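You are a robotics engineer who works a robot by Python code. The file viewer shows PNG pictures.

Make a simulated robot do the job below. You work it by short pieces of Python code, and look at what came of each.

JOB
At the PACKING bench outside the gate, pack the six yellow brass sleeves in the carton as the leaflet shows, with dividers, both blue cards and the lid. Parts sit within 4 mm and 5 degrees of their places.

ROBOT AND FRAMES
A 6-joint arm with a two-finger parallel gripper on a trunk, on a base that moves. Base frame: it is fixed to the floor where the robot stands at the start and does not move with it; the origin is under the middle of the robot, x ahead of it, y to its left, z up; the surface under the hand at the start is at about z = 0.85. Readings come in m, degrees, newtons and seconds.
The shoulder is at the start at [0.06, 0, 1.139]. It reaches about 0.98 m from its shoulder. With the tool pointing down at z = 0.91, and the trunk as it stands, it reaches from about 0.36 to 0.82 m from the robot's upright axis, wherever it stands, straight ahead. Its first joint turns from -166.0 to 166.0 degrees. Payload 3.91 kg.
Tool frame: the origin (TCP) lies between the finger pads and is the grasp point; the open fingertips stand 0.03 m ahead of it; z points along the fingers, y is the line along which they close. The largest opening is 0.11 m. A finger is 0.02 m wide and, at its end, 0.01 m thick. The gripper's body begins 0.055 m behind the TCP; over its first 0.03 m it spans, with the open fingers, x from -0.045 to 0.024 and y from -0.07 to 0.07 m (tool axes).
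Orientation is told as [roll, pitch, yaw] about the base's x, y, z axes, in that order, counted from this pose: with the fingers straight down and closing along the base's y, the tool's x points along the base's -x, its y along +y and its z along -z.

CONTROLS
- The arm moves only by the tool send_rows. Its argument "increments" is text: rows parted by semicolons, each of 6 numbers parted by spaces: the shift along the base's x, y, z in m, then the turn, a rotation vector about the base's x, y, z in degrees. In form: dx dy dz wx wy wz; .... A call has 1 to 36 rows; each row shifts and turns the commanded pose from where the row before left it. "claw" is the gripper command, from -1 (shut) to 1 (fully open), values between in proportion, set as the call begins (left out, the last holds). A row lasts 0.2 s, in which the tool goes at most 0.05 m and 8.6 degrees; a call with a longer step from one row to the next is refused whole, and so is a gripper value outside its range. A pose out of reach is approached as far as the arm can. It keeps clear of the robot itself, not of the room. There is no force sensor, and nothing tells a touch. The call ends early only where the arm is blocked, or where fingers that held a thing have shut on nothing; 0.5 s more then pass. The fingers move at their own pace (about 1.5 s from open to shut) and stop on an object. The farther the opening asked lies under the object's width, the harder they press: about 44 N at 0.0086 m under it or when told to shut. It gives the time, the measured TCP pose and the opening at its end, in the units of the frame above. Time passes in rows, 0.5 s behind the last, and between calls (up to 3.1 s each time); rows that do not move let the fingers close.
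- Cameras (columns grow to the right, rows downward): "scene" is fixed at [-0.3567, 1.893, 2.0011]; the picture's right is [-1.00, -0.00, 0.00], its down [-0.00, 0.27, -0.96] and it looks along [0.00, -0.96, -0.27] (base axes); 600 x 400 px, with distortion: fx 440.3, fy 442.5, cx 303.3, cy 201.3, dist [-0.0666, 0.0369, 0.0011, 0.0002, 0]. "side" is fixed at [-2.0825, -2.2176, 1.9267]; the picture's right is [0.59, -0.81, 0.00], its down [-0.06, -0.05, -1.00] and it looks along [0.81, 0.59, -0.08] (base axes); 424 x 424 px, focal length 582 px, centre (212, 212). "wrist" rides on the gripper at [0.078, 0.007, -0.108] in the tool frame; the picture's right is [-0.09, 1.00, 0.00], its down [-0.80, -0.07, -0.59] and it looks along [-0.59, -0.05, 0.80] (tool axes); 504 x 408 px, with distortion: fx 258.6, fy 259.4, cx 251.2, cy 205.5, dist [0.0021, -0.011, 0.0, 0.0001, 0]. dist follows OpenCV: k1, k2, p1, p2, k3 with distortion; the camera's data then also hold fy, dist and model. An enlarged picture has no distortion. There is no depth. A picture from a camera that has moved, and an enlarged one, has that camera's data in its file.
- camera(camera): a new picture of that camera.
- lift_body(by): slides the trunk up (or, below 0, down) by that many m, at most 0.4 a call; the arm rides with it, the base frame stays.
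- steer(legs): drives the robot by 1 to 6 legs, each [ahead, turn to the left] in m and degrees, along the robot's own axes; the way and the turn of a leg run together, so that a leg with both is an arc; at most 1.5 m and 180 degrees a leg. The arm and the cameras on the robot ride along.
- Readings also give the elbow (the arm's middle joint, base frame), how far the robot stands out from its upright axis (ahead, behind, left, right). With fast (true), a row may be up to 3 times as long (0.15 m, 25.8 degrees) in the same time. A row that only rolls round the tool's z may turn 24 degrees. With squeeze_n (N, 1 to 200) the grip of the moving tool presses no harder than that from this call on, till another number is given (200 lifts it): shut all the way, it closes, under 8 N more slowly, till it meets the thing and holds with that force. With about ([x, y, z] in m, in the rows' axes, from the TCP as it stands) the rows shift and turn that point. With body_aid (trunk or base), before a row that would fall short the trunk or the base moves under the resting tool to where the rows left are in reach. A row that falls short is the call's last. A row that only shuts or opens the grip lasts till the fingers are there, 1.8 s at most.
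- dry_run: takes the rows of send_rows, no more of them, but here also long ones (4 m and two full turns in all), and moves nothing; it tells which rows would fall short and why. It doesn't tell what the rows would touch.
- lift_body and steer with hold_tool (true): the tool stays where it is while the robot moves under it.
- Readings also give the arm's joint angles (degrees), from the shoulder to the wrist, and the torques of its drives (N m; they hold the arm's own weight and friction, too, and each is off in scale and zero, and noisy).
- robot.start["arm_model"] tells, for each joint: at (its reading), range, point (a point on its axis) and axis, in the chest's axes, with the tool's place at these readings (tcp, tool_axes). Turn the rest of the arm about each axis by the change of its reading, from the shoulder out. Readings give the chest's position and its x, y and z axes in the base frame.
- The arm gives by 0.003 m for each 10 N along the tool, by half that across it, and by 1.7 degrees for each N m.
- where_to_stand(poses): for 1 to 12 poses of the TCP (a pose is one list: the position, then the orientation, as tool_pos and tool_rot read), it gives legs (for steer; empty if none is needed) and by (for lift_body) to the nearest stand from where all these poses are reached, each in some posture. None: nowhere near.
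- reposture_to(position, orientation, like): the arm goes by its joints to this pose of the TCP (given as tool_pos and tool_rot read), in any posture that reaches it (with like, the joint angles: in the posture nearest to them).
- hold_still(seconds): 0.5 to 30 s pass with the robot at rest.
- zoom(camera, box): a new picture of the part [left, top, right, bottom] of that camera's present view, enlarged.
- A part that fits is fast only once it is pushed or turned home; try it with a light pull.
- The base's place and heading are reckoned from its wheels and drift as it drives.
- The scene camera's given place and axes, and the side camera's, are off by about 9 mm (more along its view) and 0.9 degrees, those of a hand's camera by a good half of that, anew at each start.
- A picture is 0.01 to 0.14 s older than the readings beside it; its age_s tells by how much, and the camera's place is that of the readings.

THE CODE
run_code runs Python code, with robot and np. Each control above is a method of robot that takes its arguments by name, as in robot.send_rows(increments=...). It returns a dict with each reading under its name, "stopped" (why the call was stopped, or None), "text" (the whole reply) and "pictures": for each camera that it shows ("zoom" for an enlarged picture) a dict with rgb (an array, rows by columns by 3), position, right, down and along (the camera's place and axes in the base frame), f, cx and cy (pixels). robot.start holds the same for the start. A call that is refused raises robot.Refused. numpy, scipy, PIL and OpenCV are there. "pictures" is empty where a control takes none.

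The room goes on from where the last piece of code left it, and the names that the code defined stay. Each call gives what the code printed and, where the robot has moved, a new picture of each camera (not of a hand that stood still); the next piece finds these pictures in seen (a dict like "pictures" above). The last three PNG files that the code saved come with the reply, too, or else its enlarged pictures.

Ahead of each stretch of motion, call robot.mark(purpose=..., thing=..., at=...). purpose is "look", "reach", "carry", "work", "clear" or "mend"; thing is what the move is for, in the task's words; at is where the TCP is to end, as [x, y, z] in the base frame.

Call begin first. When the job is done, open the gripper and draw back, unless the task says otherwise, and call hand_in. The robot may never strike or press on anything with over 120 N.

Request:
begin()

```text
The code runs in /workdir/runs/start0.
time_s: 0.0
tool_pos: [0.4714, 0.1522, 1.2025]
tool_rot: [0.0, 0.0, 0.0]
finger_gap: 0.11
joint angles: [-20.3, 7.3, 0.0, 107.9, 0.0, 64.7, 20.3]
joint torques: [0.52, -13.48, -0.83, -8.54, 0.05, -0.08, -0.18]
elbow: [0.1443, 0.032, 1.5312]
trunk travel left (down, up): [-0.564, 0.046]
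robot x, y, heading: [0.0005, -0.0005, 0.1]
stands out: [0.524, 0.26, 0.263, 0.263]
chest position: [0.0001, -0.0003, 1.1387]
chest axes: [[1.0, 0.0001, -0.0001], [-0.0001, 1.0, 0.0], [0.0001, 0.0, 1.0]]
at 0 s; pictures: scene, wrist, side
```

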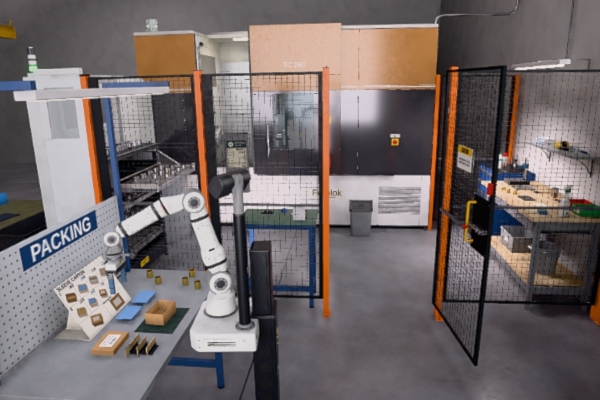

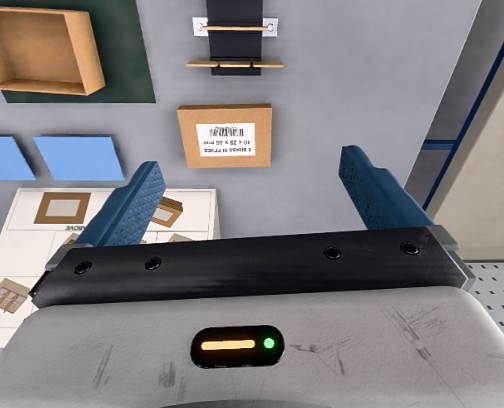

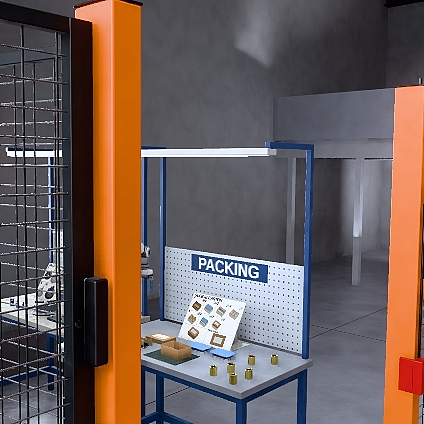

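```python
from PIL import Image
import cv2, json
print({k:v for k,v in robot.start.items() if k not in('pictures',)})
def sv(p,name,scale=1):
    im=Image.fromarray(np.asarray(p['rgb']).astype(np.uint8))
    if scale!=1: im=im.resize((int(im.width*scale),int(im.height*scale)),Image.LANCZOS)
    im.save(name)
r=robot.zoom(camera='scene',box=[45,250,145,345]); z1=r['pictures']['zoom']; sv(z1,'a.png')
print({k:(v if k!='rgb' else v.shape) for k,v in z1.items()})
r=robot.zoom(camera='side',box=[175,285,250,360]); z2=r['pictures']['zoom']; sv(z2,'b.png')
r=robot.zoom(camera='scene',box=[80,255,210,370]); z3=r['pictures']['zoom']; sv(z3,'c.png')
```

```text
{'stopped': None, 'text': 'time_s: 0.0\ntool_pos: [0.4714, 0.1522, 1.2025]\ntool_rot: [0.0, 0.0, 0.0]\nfinger_gap: 0.11\njoint angles: [-20.3, 7.3, 0.0, 107.9, 0.0, 64.7, 20.3]\njoint torques: [0.52, -13.48, -0.83, -8.54, 0.05, -0.08, -0.18]\nelbow: [0.1443, 0.032, 1.5312]\ntrunk travel left (down, up): [-0.564, 0.046]\nrobot x, y, heading: [0.0005, -0.0005, 0.1]\nstands out: [0.524, 0.26, 0.263, 0.263]\nchest position: [0.0001, -0.0003, 1.1387]\nchest axes: [[1.0, 0.0001, -0.0001], [-0.0001, 1.0, 0.0], [0.0001, 0.0, 1.0]]', 'time_s': 0.0, 'tool_pos': [0.4714, 0.1522, 1.2025], 'tool_rot': [0.0, 0.0, 0.0], 'finger_gap': 0.11, 'joint angles': [-20.3, 7.3, 0.0, 107.9, 0.0, 64.7, 20.3], 'joint torques': [0.52, -13.48, -0.83, -8.54, 0.05, -0.08, -0.18], 'elbow': [0.1443, 0.032, 1.5312], 'trunk travel left (down, up)': [-0.564, 0.046], 'robot x, y, heading': [0.0005, -0.0005, 0.1], 'stands out': [0.524, 0.26, 0.263, 0.263], 'chest position': [0.0001, -0.0003, 1.1387], 'chest axes': [[1.0, 0.0001, -0.0001], [-0.0001, 1.0, 0.0], [0.0001, 0.0, 1.0]], 'arm_model': {'at': [-20.33, 7.31, 0.0, 107.95, 0.0, 64.74, 20.33], 'range': [[-164.0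, 164.0], [-84.0, 118.0], [0.0, 0.0], [2.0, 147.0], [-164.0, 164.0], [-115.0, 115.0], [-172.0, 172.0]], 'point': [[0.0599, 0.0, -0.1598], [0.0599, 0.0, 0.0002], [0.0742, 0.0053, 0.1192], [0.1427, 0.0306, 0.3921], [0.2583, 0.0735, 0.3758], [0.4717, 0.1525, 0.2685], [0.4717, 0.1525, 0.1985]], 'axis': [[0.0001, 0.0, -1.0], [-0.3474, 0.9377, 0.0], [0.0, 0.0, 0.0], [-0.3474, 0.9377, 0.0], [0.8481, 0.3142, -0.4266], [-0.3474, 0.9377, 0.0], [0.0001, 0.0, -1.0]], 'slides': [False, False, False, False, False, False, False], 'tcp': [0.4717, 0.1525, 0.0635], 'tool_axes': [[-1.0, 0.0, -0.0001], [0.0, 1.0, 0.0], [0.0001, 0.0, -1.0]]}}
{'position': array([-0.3567,  1.893 ,  2.0011]), 'right': array([-1.    , -0.0032,  0.    ]), 'down': array([-8.000e-04,  2.671e-01, -9.637e-01]), 'along': array([ 0.0031, -0.9637, -0.2671]), 'f': 1791.7, 'cx': 1162.8, 'cy': -198.7, 'age_s': 0.039, 'rgb': (396, 600, 3)}
at 0 s; pictures: a.png, b.png, c.png
```

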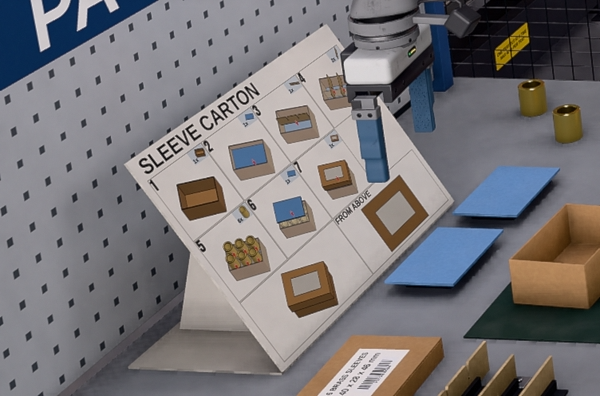

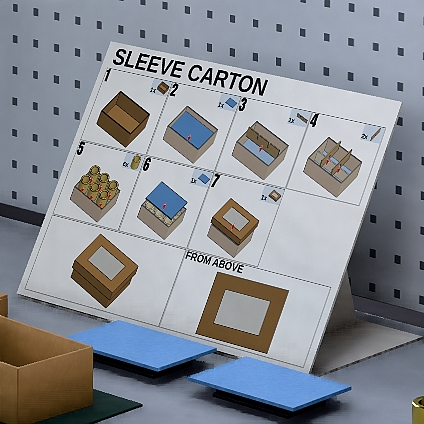

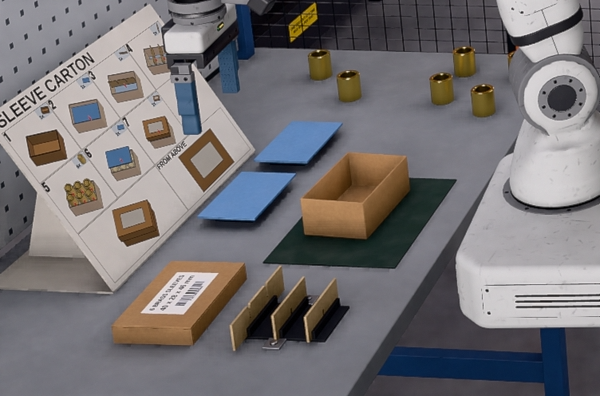

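```python
def zm(cam,box,name,scale=1):
    r=robot.zoom(camera=cam,box=box); p=r['pictures']['zoom']; sv(p,name,scale); return p
zm('side',[186,294,220,328],'a.png',2)
zm('side',[212,297,246,331],'b.png',2)
zm('side',[135,320,290,400],'c.png',2);
```

```text
at 0 s; pictures: a.png, b.png, c.png
```

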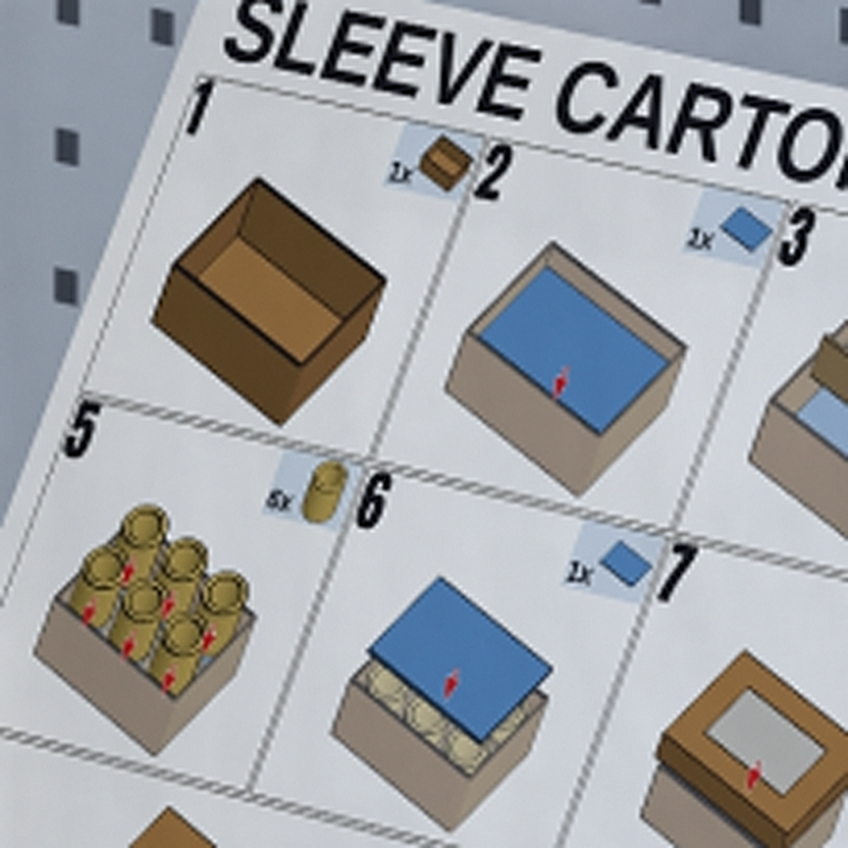

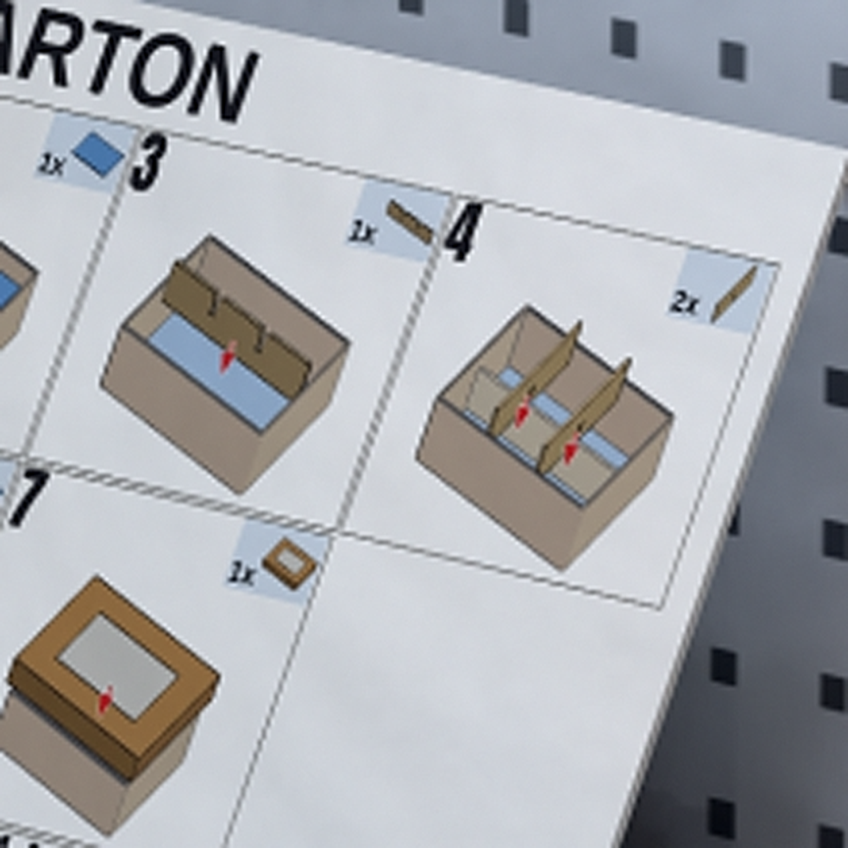

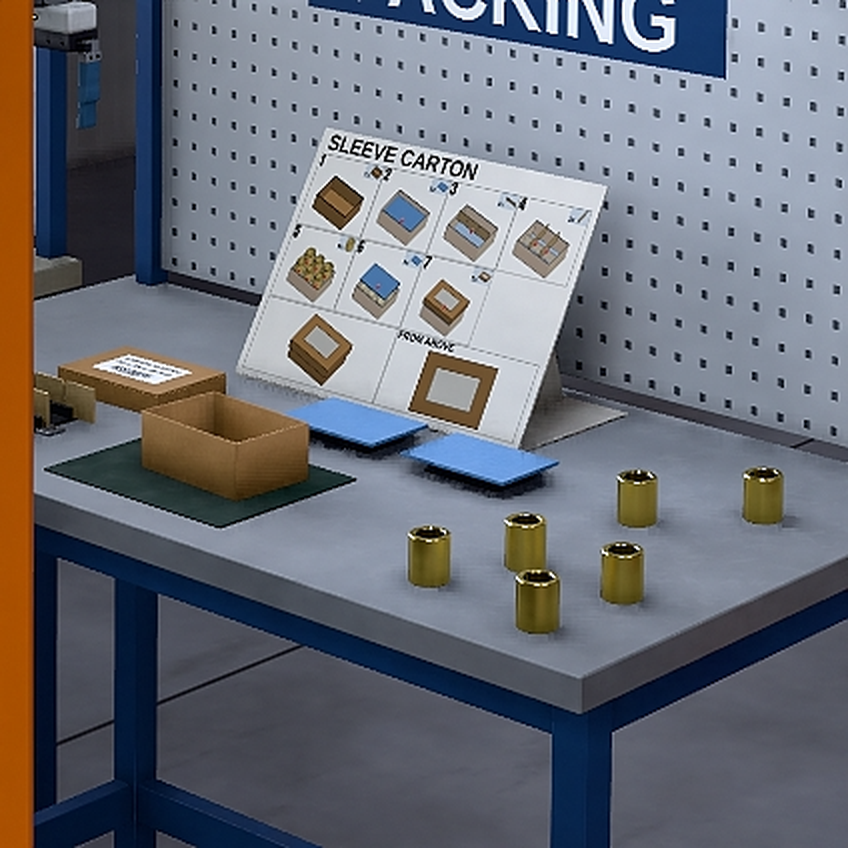

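```python
zs1=zm('scene',[115,325,165,360],'a.png',2)
zs2=zm('scene',[110,285,190,338],'b.png',2)
zw=zm('wrist',[160,0,300,113],'c.png',2)
print({k:(v if k!='rgb' else v.shape) for k,v in zw.items()})
print({k:(v if k!='rgb' else v.shape) for k,v in robot.start['pictures']['wrist'].items()})
```

```text
{'position': array([0.3953, 0.1602, 1.3118]), 'right': array([8.640e-02, 9.962e-01, 7.000e-04]), 'down': array([ 0.8012, -0.0699,  0.5942]), 'along': array([ 0.592 , -0.0507, -0.8042]), 'f': 926.6, 'cx': 328.5, 'cy': 738.1, 'age_s': 0.028, 'rgb': (408, 504, 3)}
{'position': array([0.3953, 0.1602, 1.3118]), 'right': array([8.640e-02, 9.962e-01, 7.000e-04]), 'down': array([ 0.8012, -0.0699,  0.5942]), 'along': array([ 0.592 , -0.0507, -0.8042]), 'f': 258.6, 'cx': 251.2, 'cy': 205.5, 'fy': 259.4, 'dist': array([ 0.0021, -0.011 ,  0.    ,  0.0001,  0.    ]), 'model': 'radial', 'age_s': 0.028, 'rgb': (408, 504, 3)}
at 0 s; pictures: a.png, b.png, c.png
```

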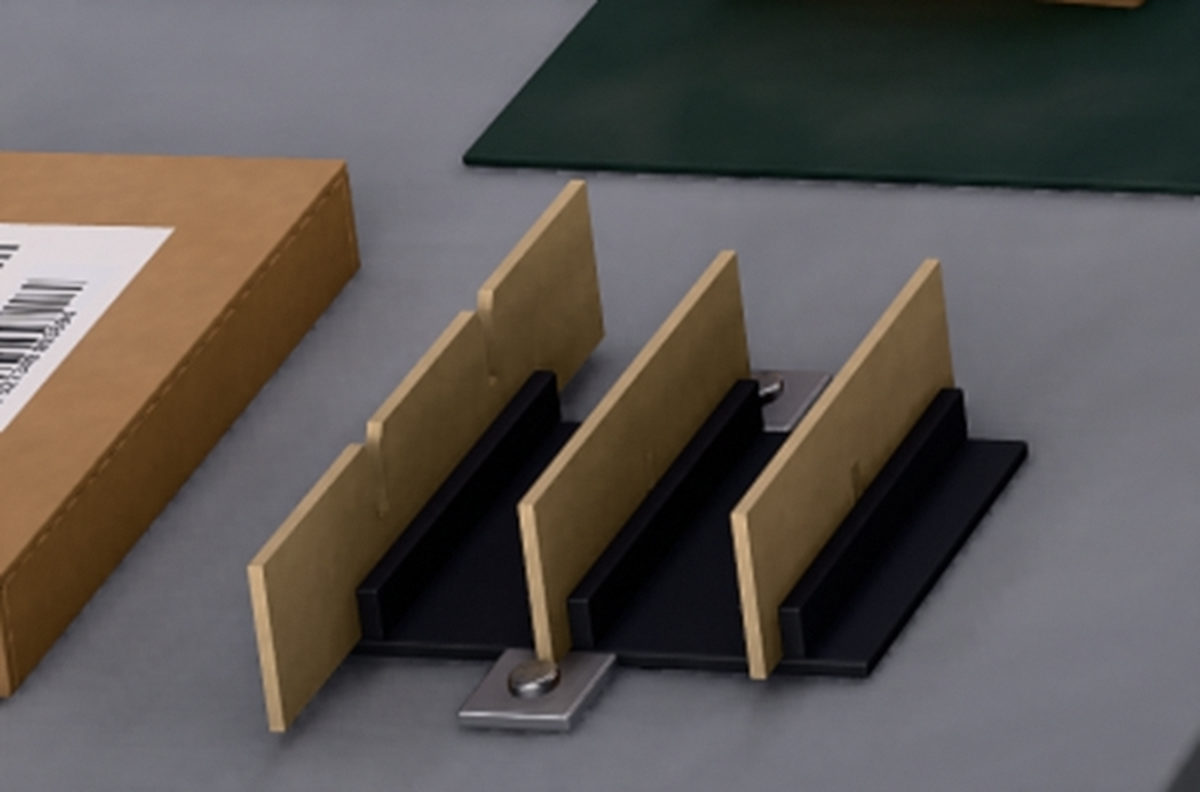

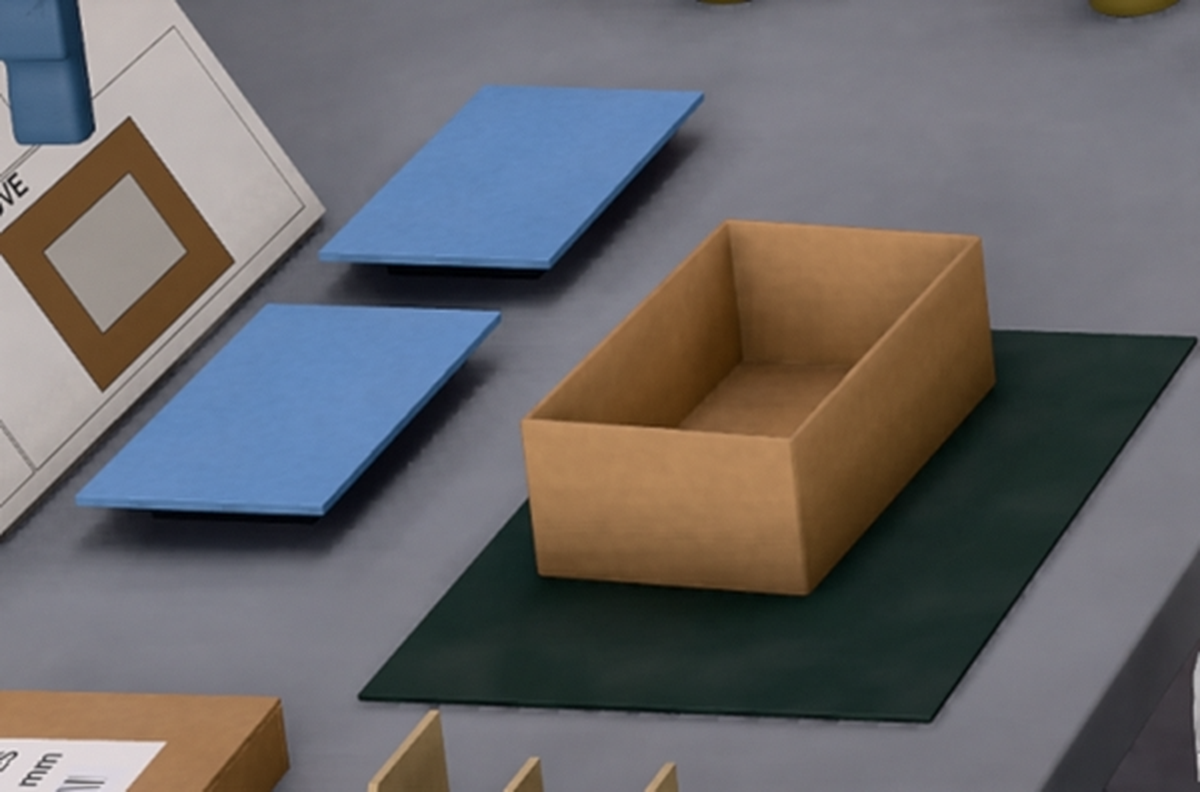

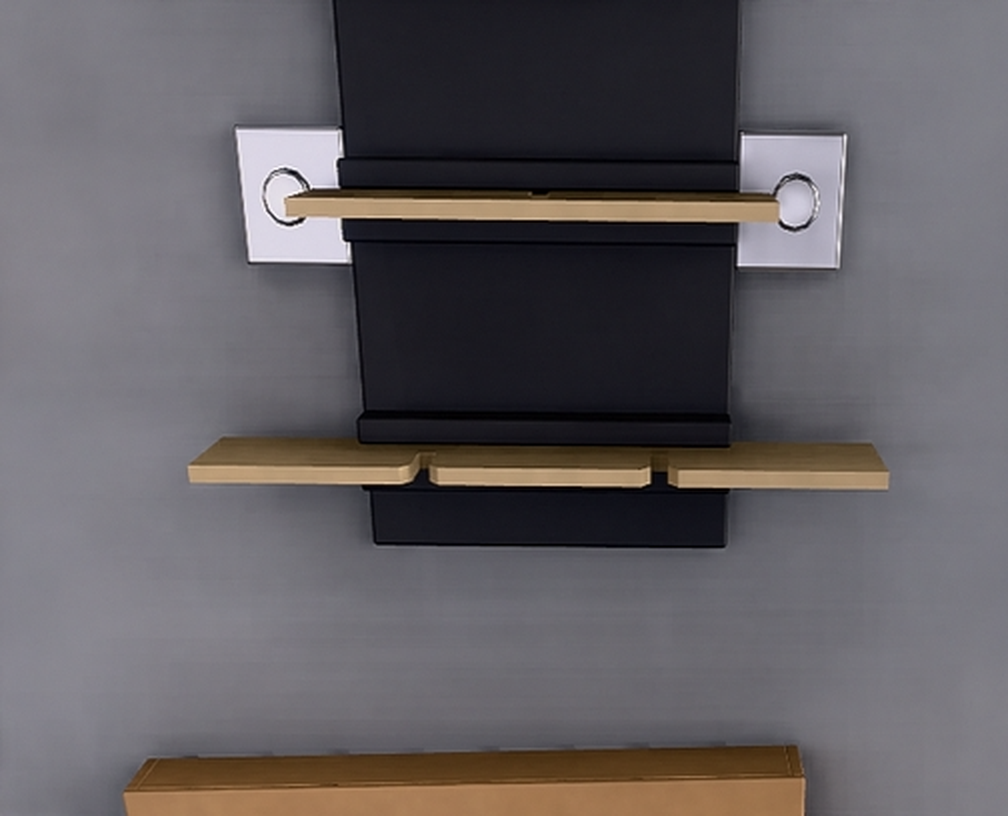

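```python
w_cart=zm('wrist',[0,0,170,138],'a.png',2)
w_card=zm('wrist',[0,100,140,213],'b.png',2)
w_lid=zm('wrist',[165,90,285,187],'c.png',2)
```

```text
at 0 s; pictures: a.png, b.png, c.png
```

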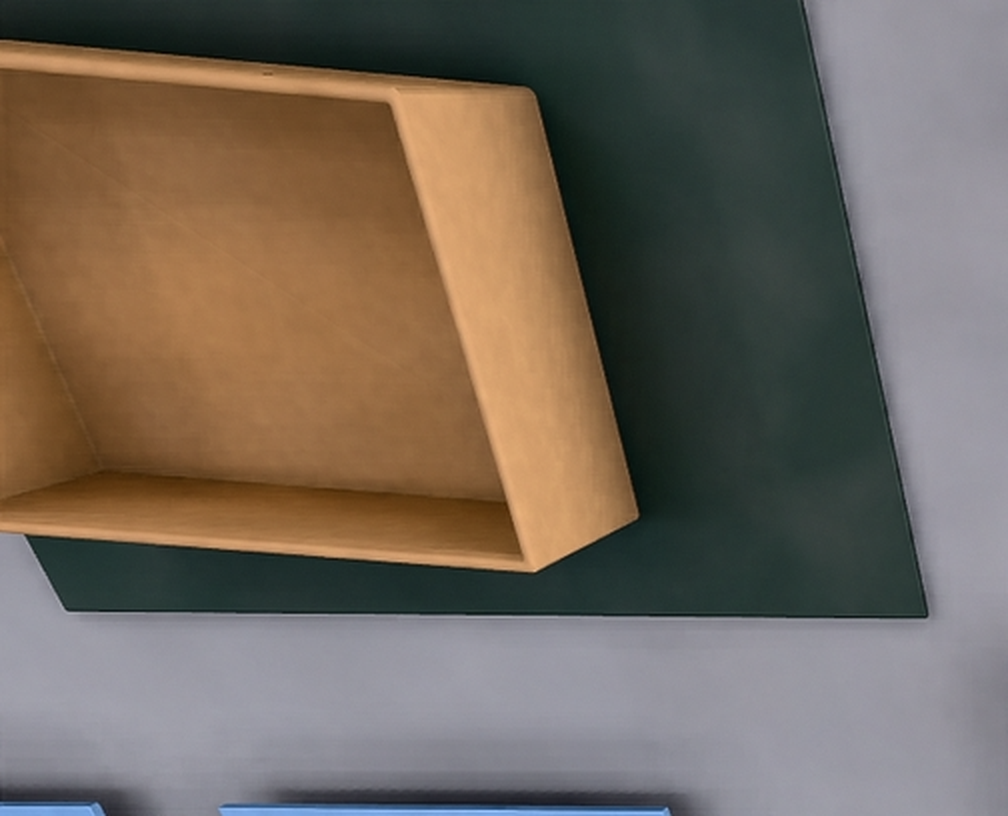

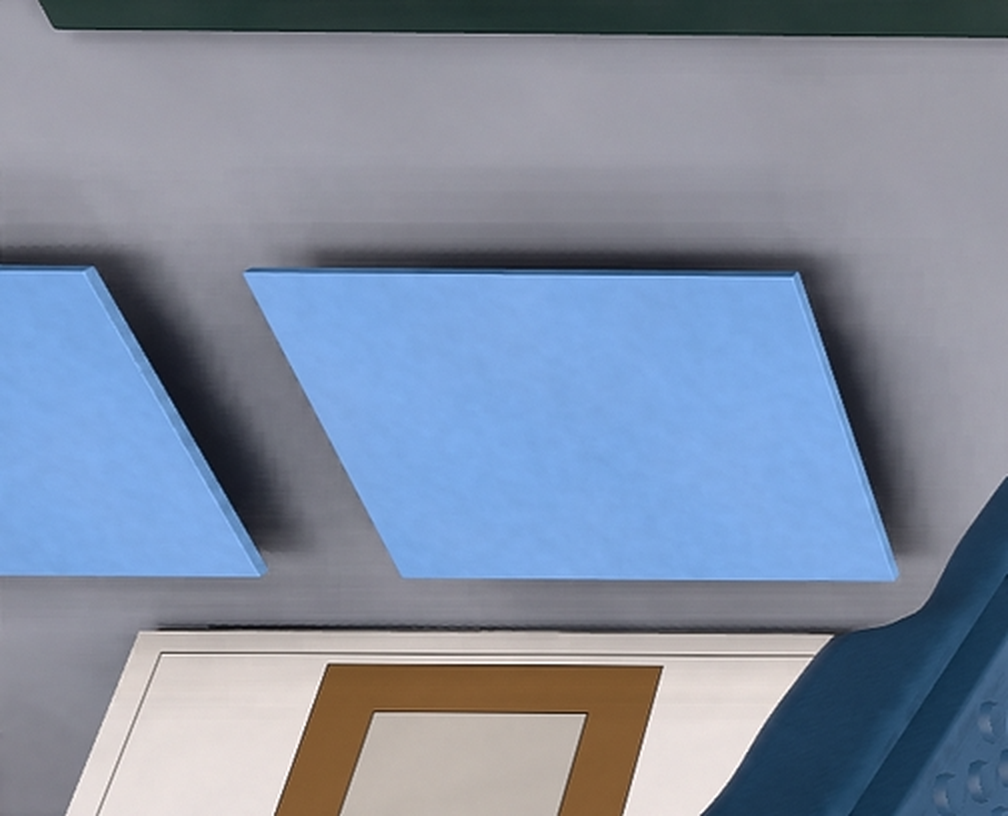

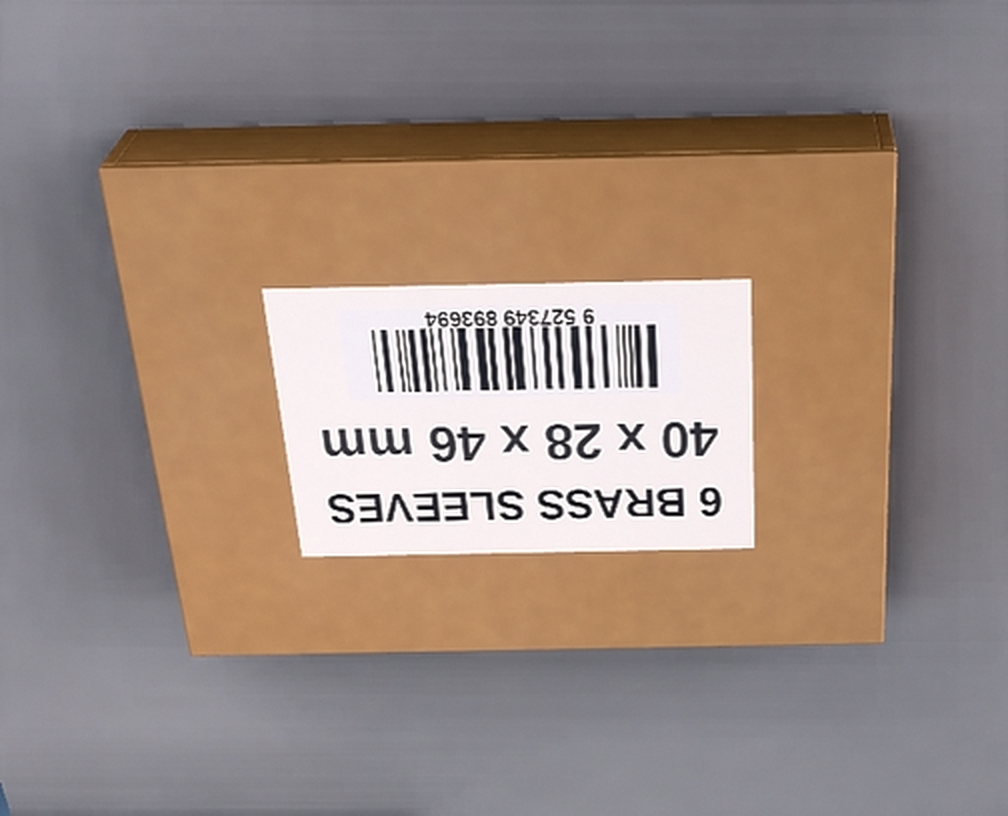

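```python
def ray(p,u,v,s=1):
    # u,v in the displayed picture (scaled by s)
    u=(u+0.5)/s-0.5; v=(v+0.5)/s-0.5
    if 'dist' in p and p.get('dist') is not None:
        K=np.array([[p['f'],0,p['cx']],[0,p['fy'],p['cy']],[0,0,1]])
        x,y=cv2.undistortPoints(np.array([[[u,v]]],float),K,np.array(p['dist']))[0,0]
    else:
        x=(u-p['cx'])/p['f']; y=(v-p['cy'])/p['f']
    d=np.array(p['right'])*x+np.array(p['down'])*y+np.array(p['along'])
    return np.array(p['position']),d/np.linalg.norm(d)
def onz(p,u,v,z,s=1):
    o,d=ray(p,u,v,s); return o+d*(z-o[2])/d[2]
def tri(rs):
    A=np.zeros((3,3));b=np.zeros(3)
    for o,d in rs:
        M=np.eye(3)-np.outer(d,d);A+=M;b+=M@o
    X=np.linalg.solve(A,b)
    return X,[round(float(np.linalg.norm(np.cross(X-o,d))),4) for o,d in rs]
np.set_printoptions(precision=4,suppress=True,linewidth=150)
for n,a,b in [
 ('mat far+y',(w_cart,927,616),(zs2,359,697)),
 ('carton top far +y',(w_cart,534,572),(zs2,523,419)),
 ('carton top near +y',(w_cart,397,90),(zs2,793,440)),
 ('carton bot far +y',(w_cart,638,516),(zs2,538,575)),
 ('carton bot near +y',(w_cart,535,88),(zs2,807,596)),
 ('card1 near -y',(w_card,244,272),(zs2,500,312)),
 ('card1 near +y',(w_card,796,277),(zs2,323,505)),
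 ('card1 far +y',(w_card,895,580),(zs2,77,497)),
 ('card1 far -y',(w_card,402,577),(zs2,267,304)),
 ('card2 near +y',(w_card,86,270),(zs2,551,262)),
 ('card2 far +y',(w_card,259,576),(zs2,320,254)),
 ('long top +y',(zw,888,480),(zs1,256,567)),
 ('long top -y',(zw,190,473),(zs1,577,181)),
 ('short1 top +y',(zw,778,212),(zs1,526,503)),
 ('short1 top -y',(zw,287,207),(zs1,727,251)),
 ('lid near -y top',(w_lid,101,168),(zs1,346,161)),
 ('lid near -y bot',(w_lid,127,130),(zs1,360,266)),
 ]:
    X,e=tri([ray(*a,s=2),ray(*b,s=2)]); print(n,X,e)
```

```text
mat far+y [ 0.5119 -0.0403  0.7842] [0.0067, 0.0067]
carton top far +y [ 0.4806 -0.1359  0.8356] [0.003, 0.003]
carton top near +y [ 0.3695 -0.1072  0.8466] [0.0024, 0.0024]
carton bot far +y [ 0.4775 -0.1281  0.7784] [0.0025, 0.0025]
carton bot near +y [ 0.3686 -0.1024  0.7877] [0.0019, 0.0019]
card1 near -y [ 0.5669 -0.3386  0.766 ] [0.0016, 0.0016]
card1 near +y [ 0.5688 -0.155   0.7903] [0.0077, 0.0077]
card1 far +y [ 0.6651 -0.1619  0.7927] [0.0129, 0.0129]
card1 far -y [ 0.671 -0.353  0.762] [0.0086, 0.0086]
card2 near +y [ 0.566  -0.3948  0.7576] [0.0001, 0.0001]
card2 far +y [ 0.6747 -0.4165  0.7487] [0.0073, 0.0073]
long top +y [0.4579 0.2031 0.8449] [0.0092, 0.0092]
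long top -y [0.4482 0.0458 0.833 ] [0.0054, 0.0054]
short1 top +y [0.4088 0.1816 0.8444] [0.0067, 0.0067]
short1 top -y [0.4017 0.0794 0.8372] [0.0041, 0.0041]
lid near -y top [0.5192 0.0064 0.8137] [0.0083, 0.0083]
lid near -y bot [0.5186 0.0067 0.7872] [0.0081, 0.0081]
at 0 s; pictures: none, as the robot has not moved
```

```python
s_grip=zm('scene',[95,245,140,280],'a.png',2)
d_grip=zm('side',[128,310,168,350],'b.png',2)
d_cart=zm('side',[136,322,206,372],'c.png',2)
for n,a,z in [('mat far+y',(w_cart,927,616),.852),('mat far-y',(w_cart,66,610),.852),
 ('carton top far +y',(w_cart,534,572),.908),
 ('carton top near +y',(w_cart,397,90),.908),
 ('carton bot far +y',(w_cart,638,516),.852),
 ('carton bot near +y',(w_cart,535,88),.852),
 ('carton in bot far -y',(w_cart,102,471),.855),
 ('card1 near -y',(w_card,244,272),.87),
 ('card1 near +y',(w_card,796,277),.87),
 ('card1 far +y',(w_card,895,580),.87),
 ('card1 far -y',(w_card,402,577),.87),
 ('long top +y',(zw,888,480),.895),
 ('long top -y',(zw,190,473),.895),
 ('short1 top +y',(zw,778,212),.895),
 ('short1 top -y',(zw,287,207),.895),
 ('lid',(w_lid,101,168),.875),('lid',(w_lid,897,152),.875),('lid',(w_lid,885,642),.875),('lid',(w_lid,191,656),.875)]:
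    print(n,onz(*a,z,s=2))
```

```text
mat far+y [ 0.5024 -0.0126  0.852 ]
mat far-y [ 0.4784 -0.2687  0.852 ]
carton top far +y [ 0.4699 -0.0896  0.908 ]
carton top near +y [ 0.3712 -0.0733  0.908 ]
carton bot far +y [ 0.4681 -0.0873  0.852 ]
carton bot near +y [ 0.3704 -0.0713  0.852 ]
carton in bot far -y [ 0.4431 -0.2313  0.855 ]
card1 near -y [ 0.5353 -0.2429  0.87  ]
card1 near +y [ 0.5486 -0.105   0.87  ]
card1 far +y [ 0.6369 -0.1136  0.87  ]
card1 far -y [ 0.6239 -0.2511  0.87  ]
long top +y [0.459  0.2013 0.895 ]
long top -y [0.4457 0.0624 0.895 ]
short1 top +y [0.4128 0.1815 0.895 ]
short1 top -y [0.4042 0.0907 0.895 ]
lid [0.5111 0.0275 0.875 ]
lid [0.5216 0.1835 0.875 ]
lid [0.6287 0.1766 0.875 ]
lid [0.6186 0.0201 0.875 ]
at 0 s; pictures: a.png, b.png, c.png
```

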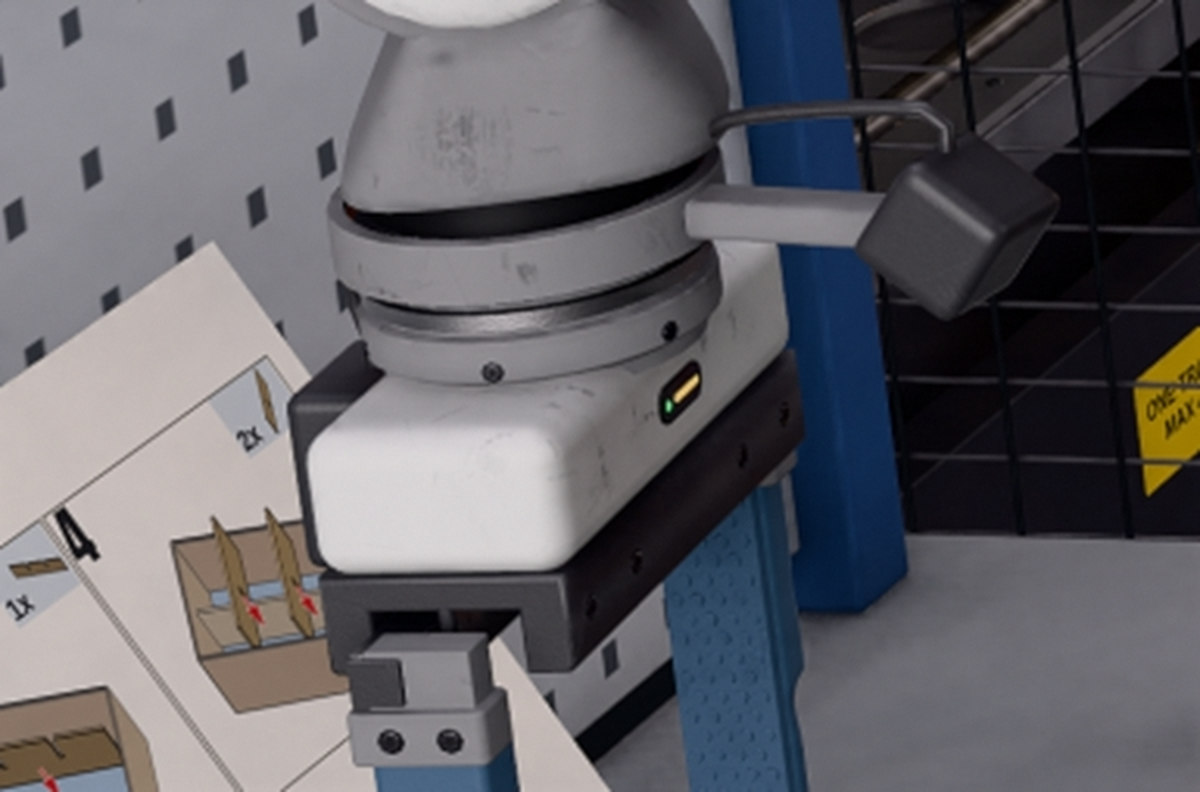

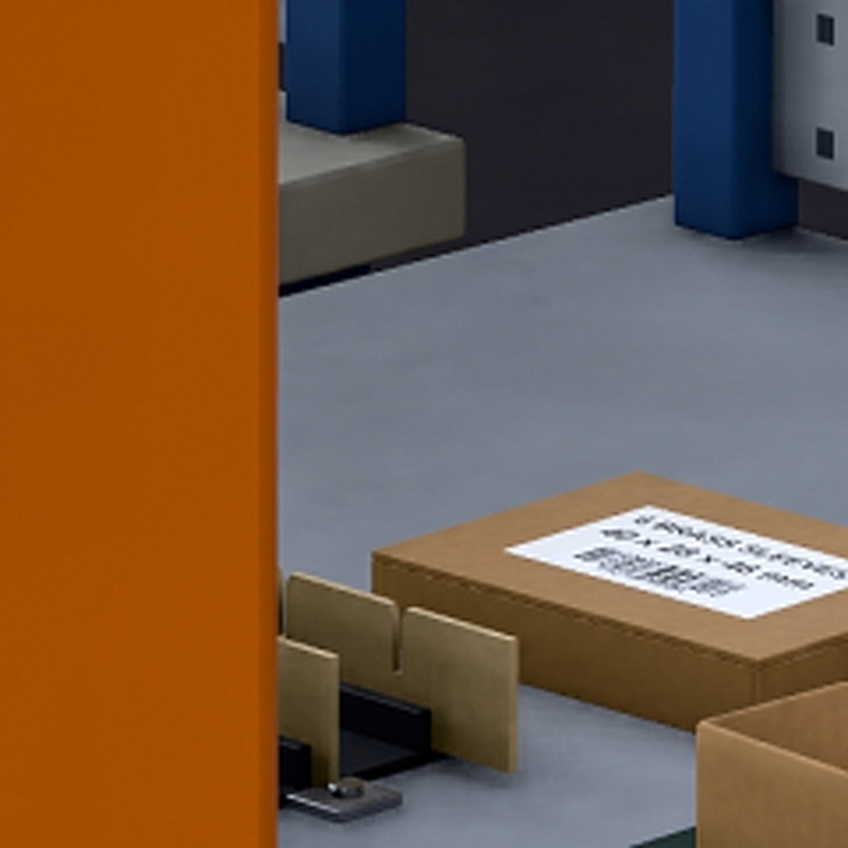

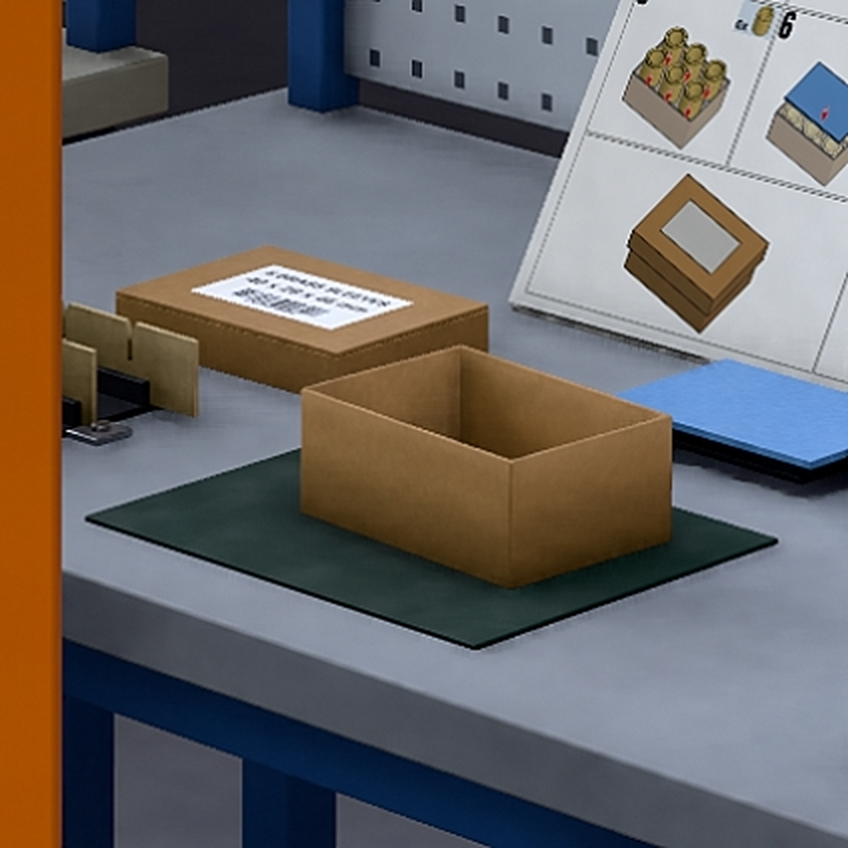

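```python
s_fing=zm('scene',[98,262,140,290],'a.png',2)
d_fing=zm('side',[130,262,166,298],'b.png',2)
d_slv=zm('side',[200,335,285,395],'c.png',2)
```

```text
at 0 s; pictures: a.png, b.png, c.png
```

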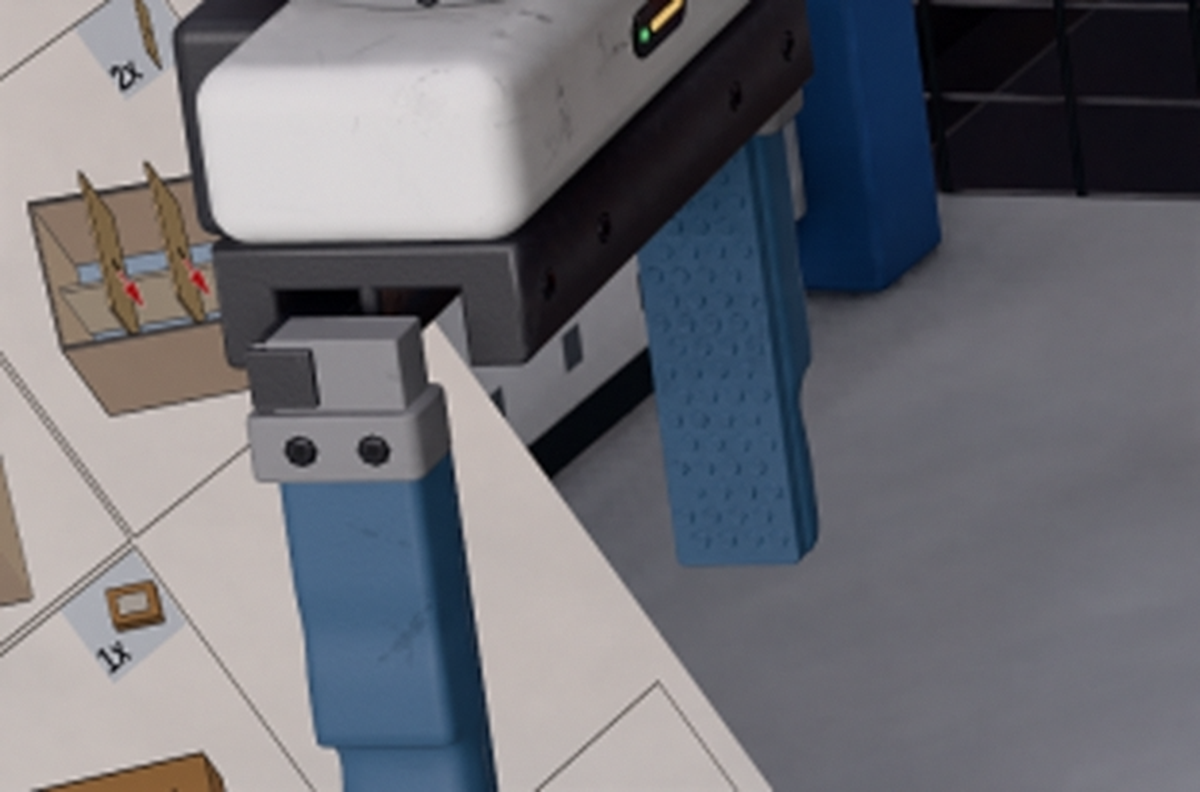

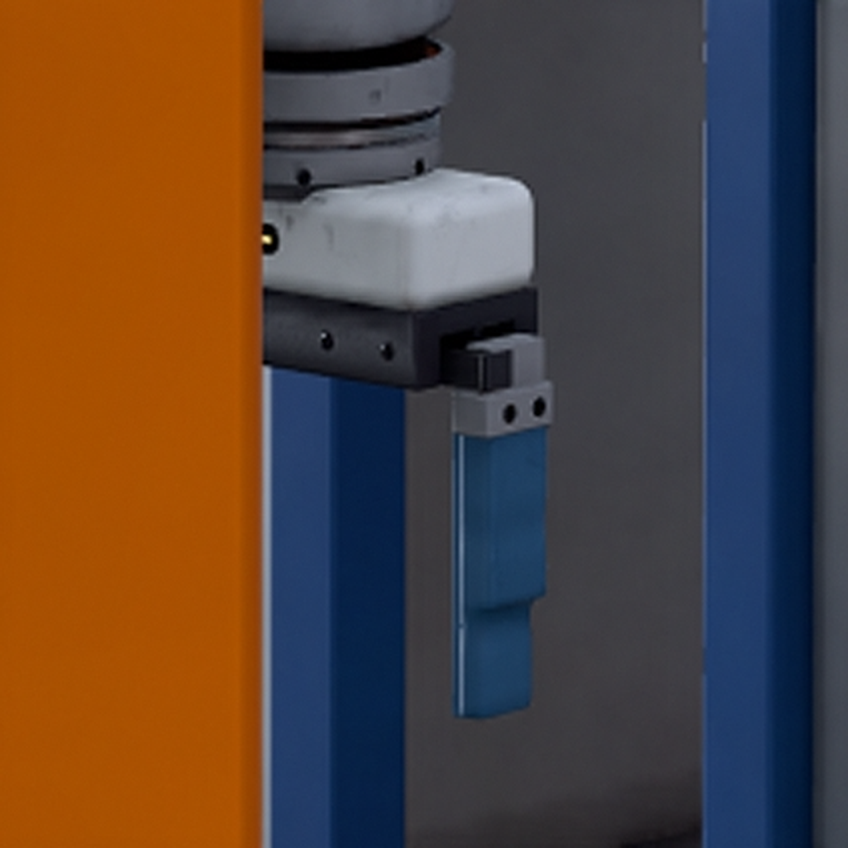

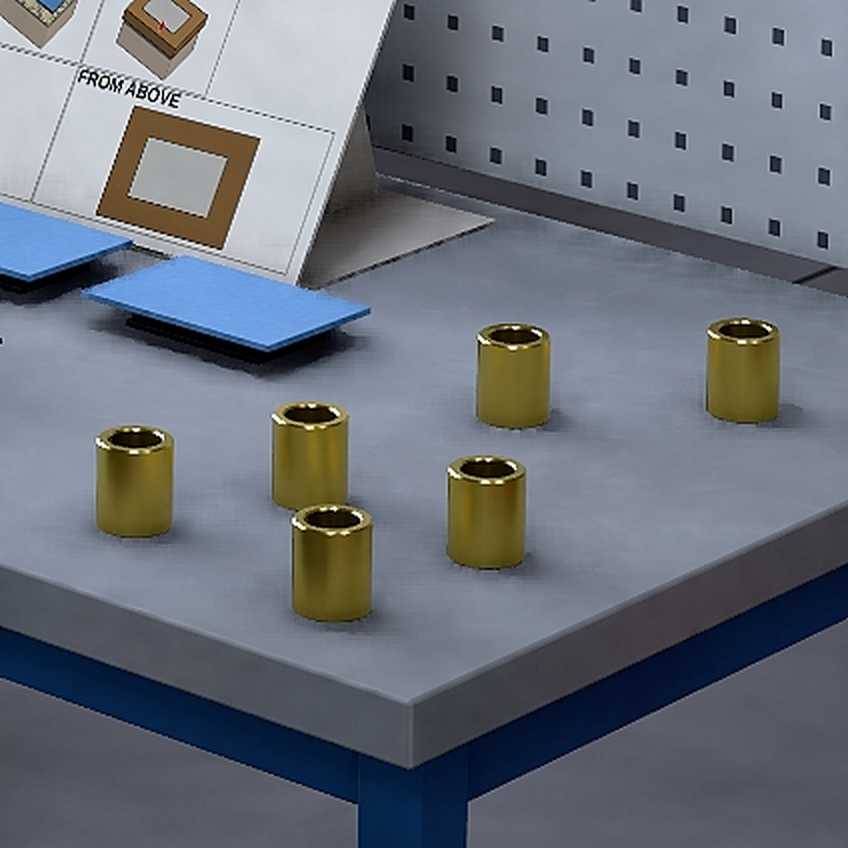

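```python
w_fL=zm('wrist',[60,145,200,258],'a.png',2)
w_fR=zm('wrist',[320,135,460,248],'b.png',2)
s_slv=zm('scene',[138,258,208,304],'c.png',2)
```

```text
at 0 s; pictures: a.png, b.png, c.png
```

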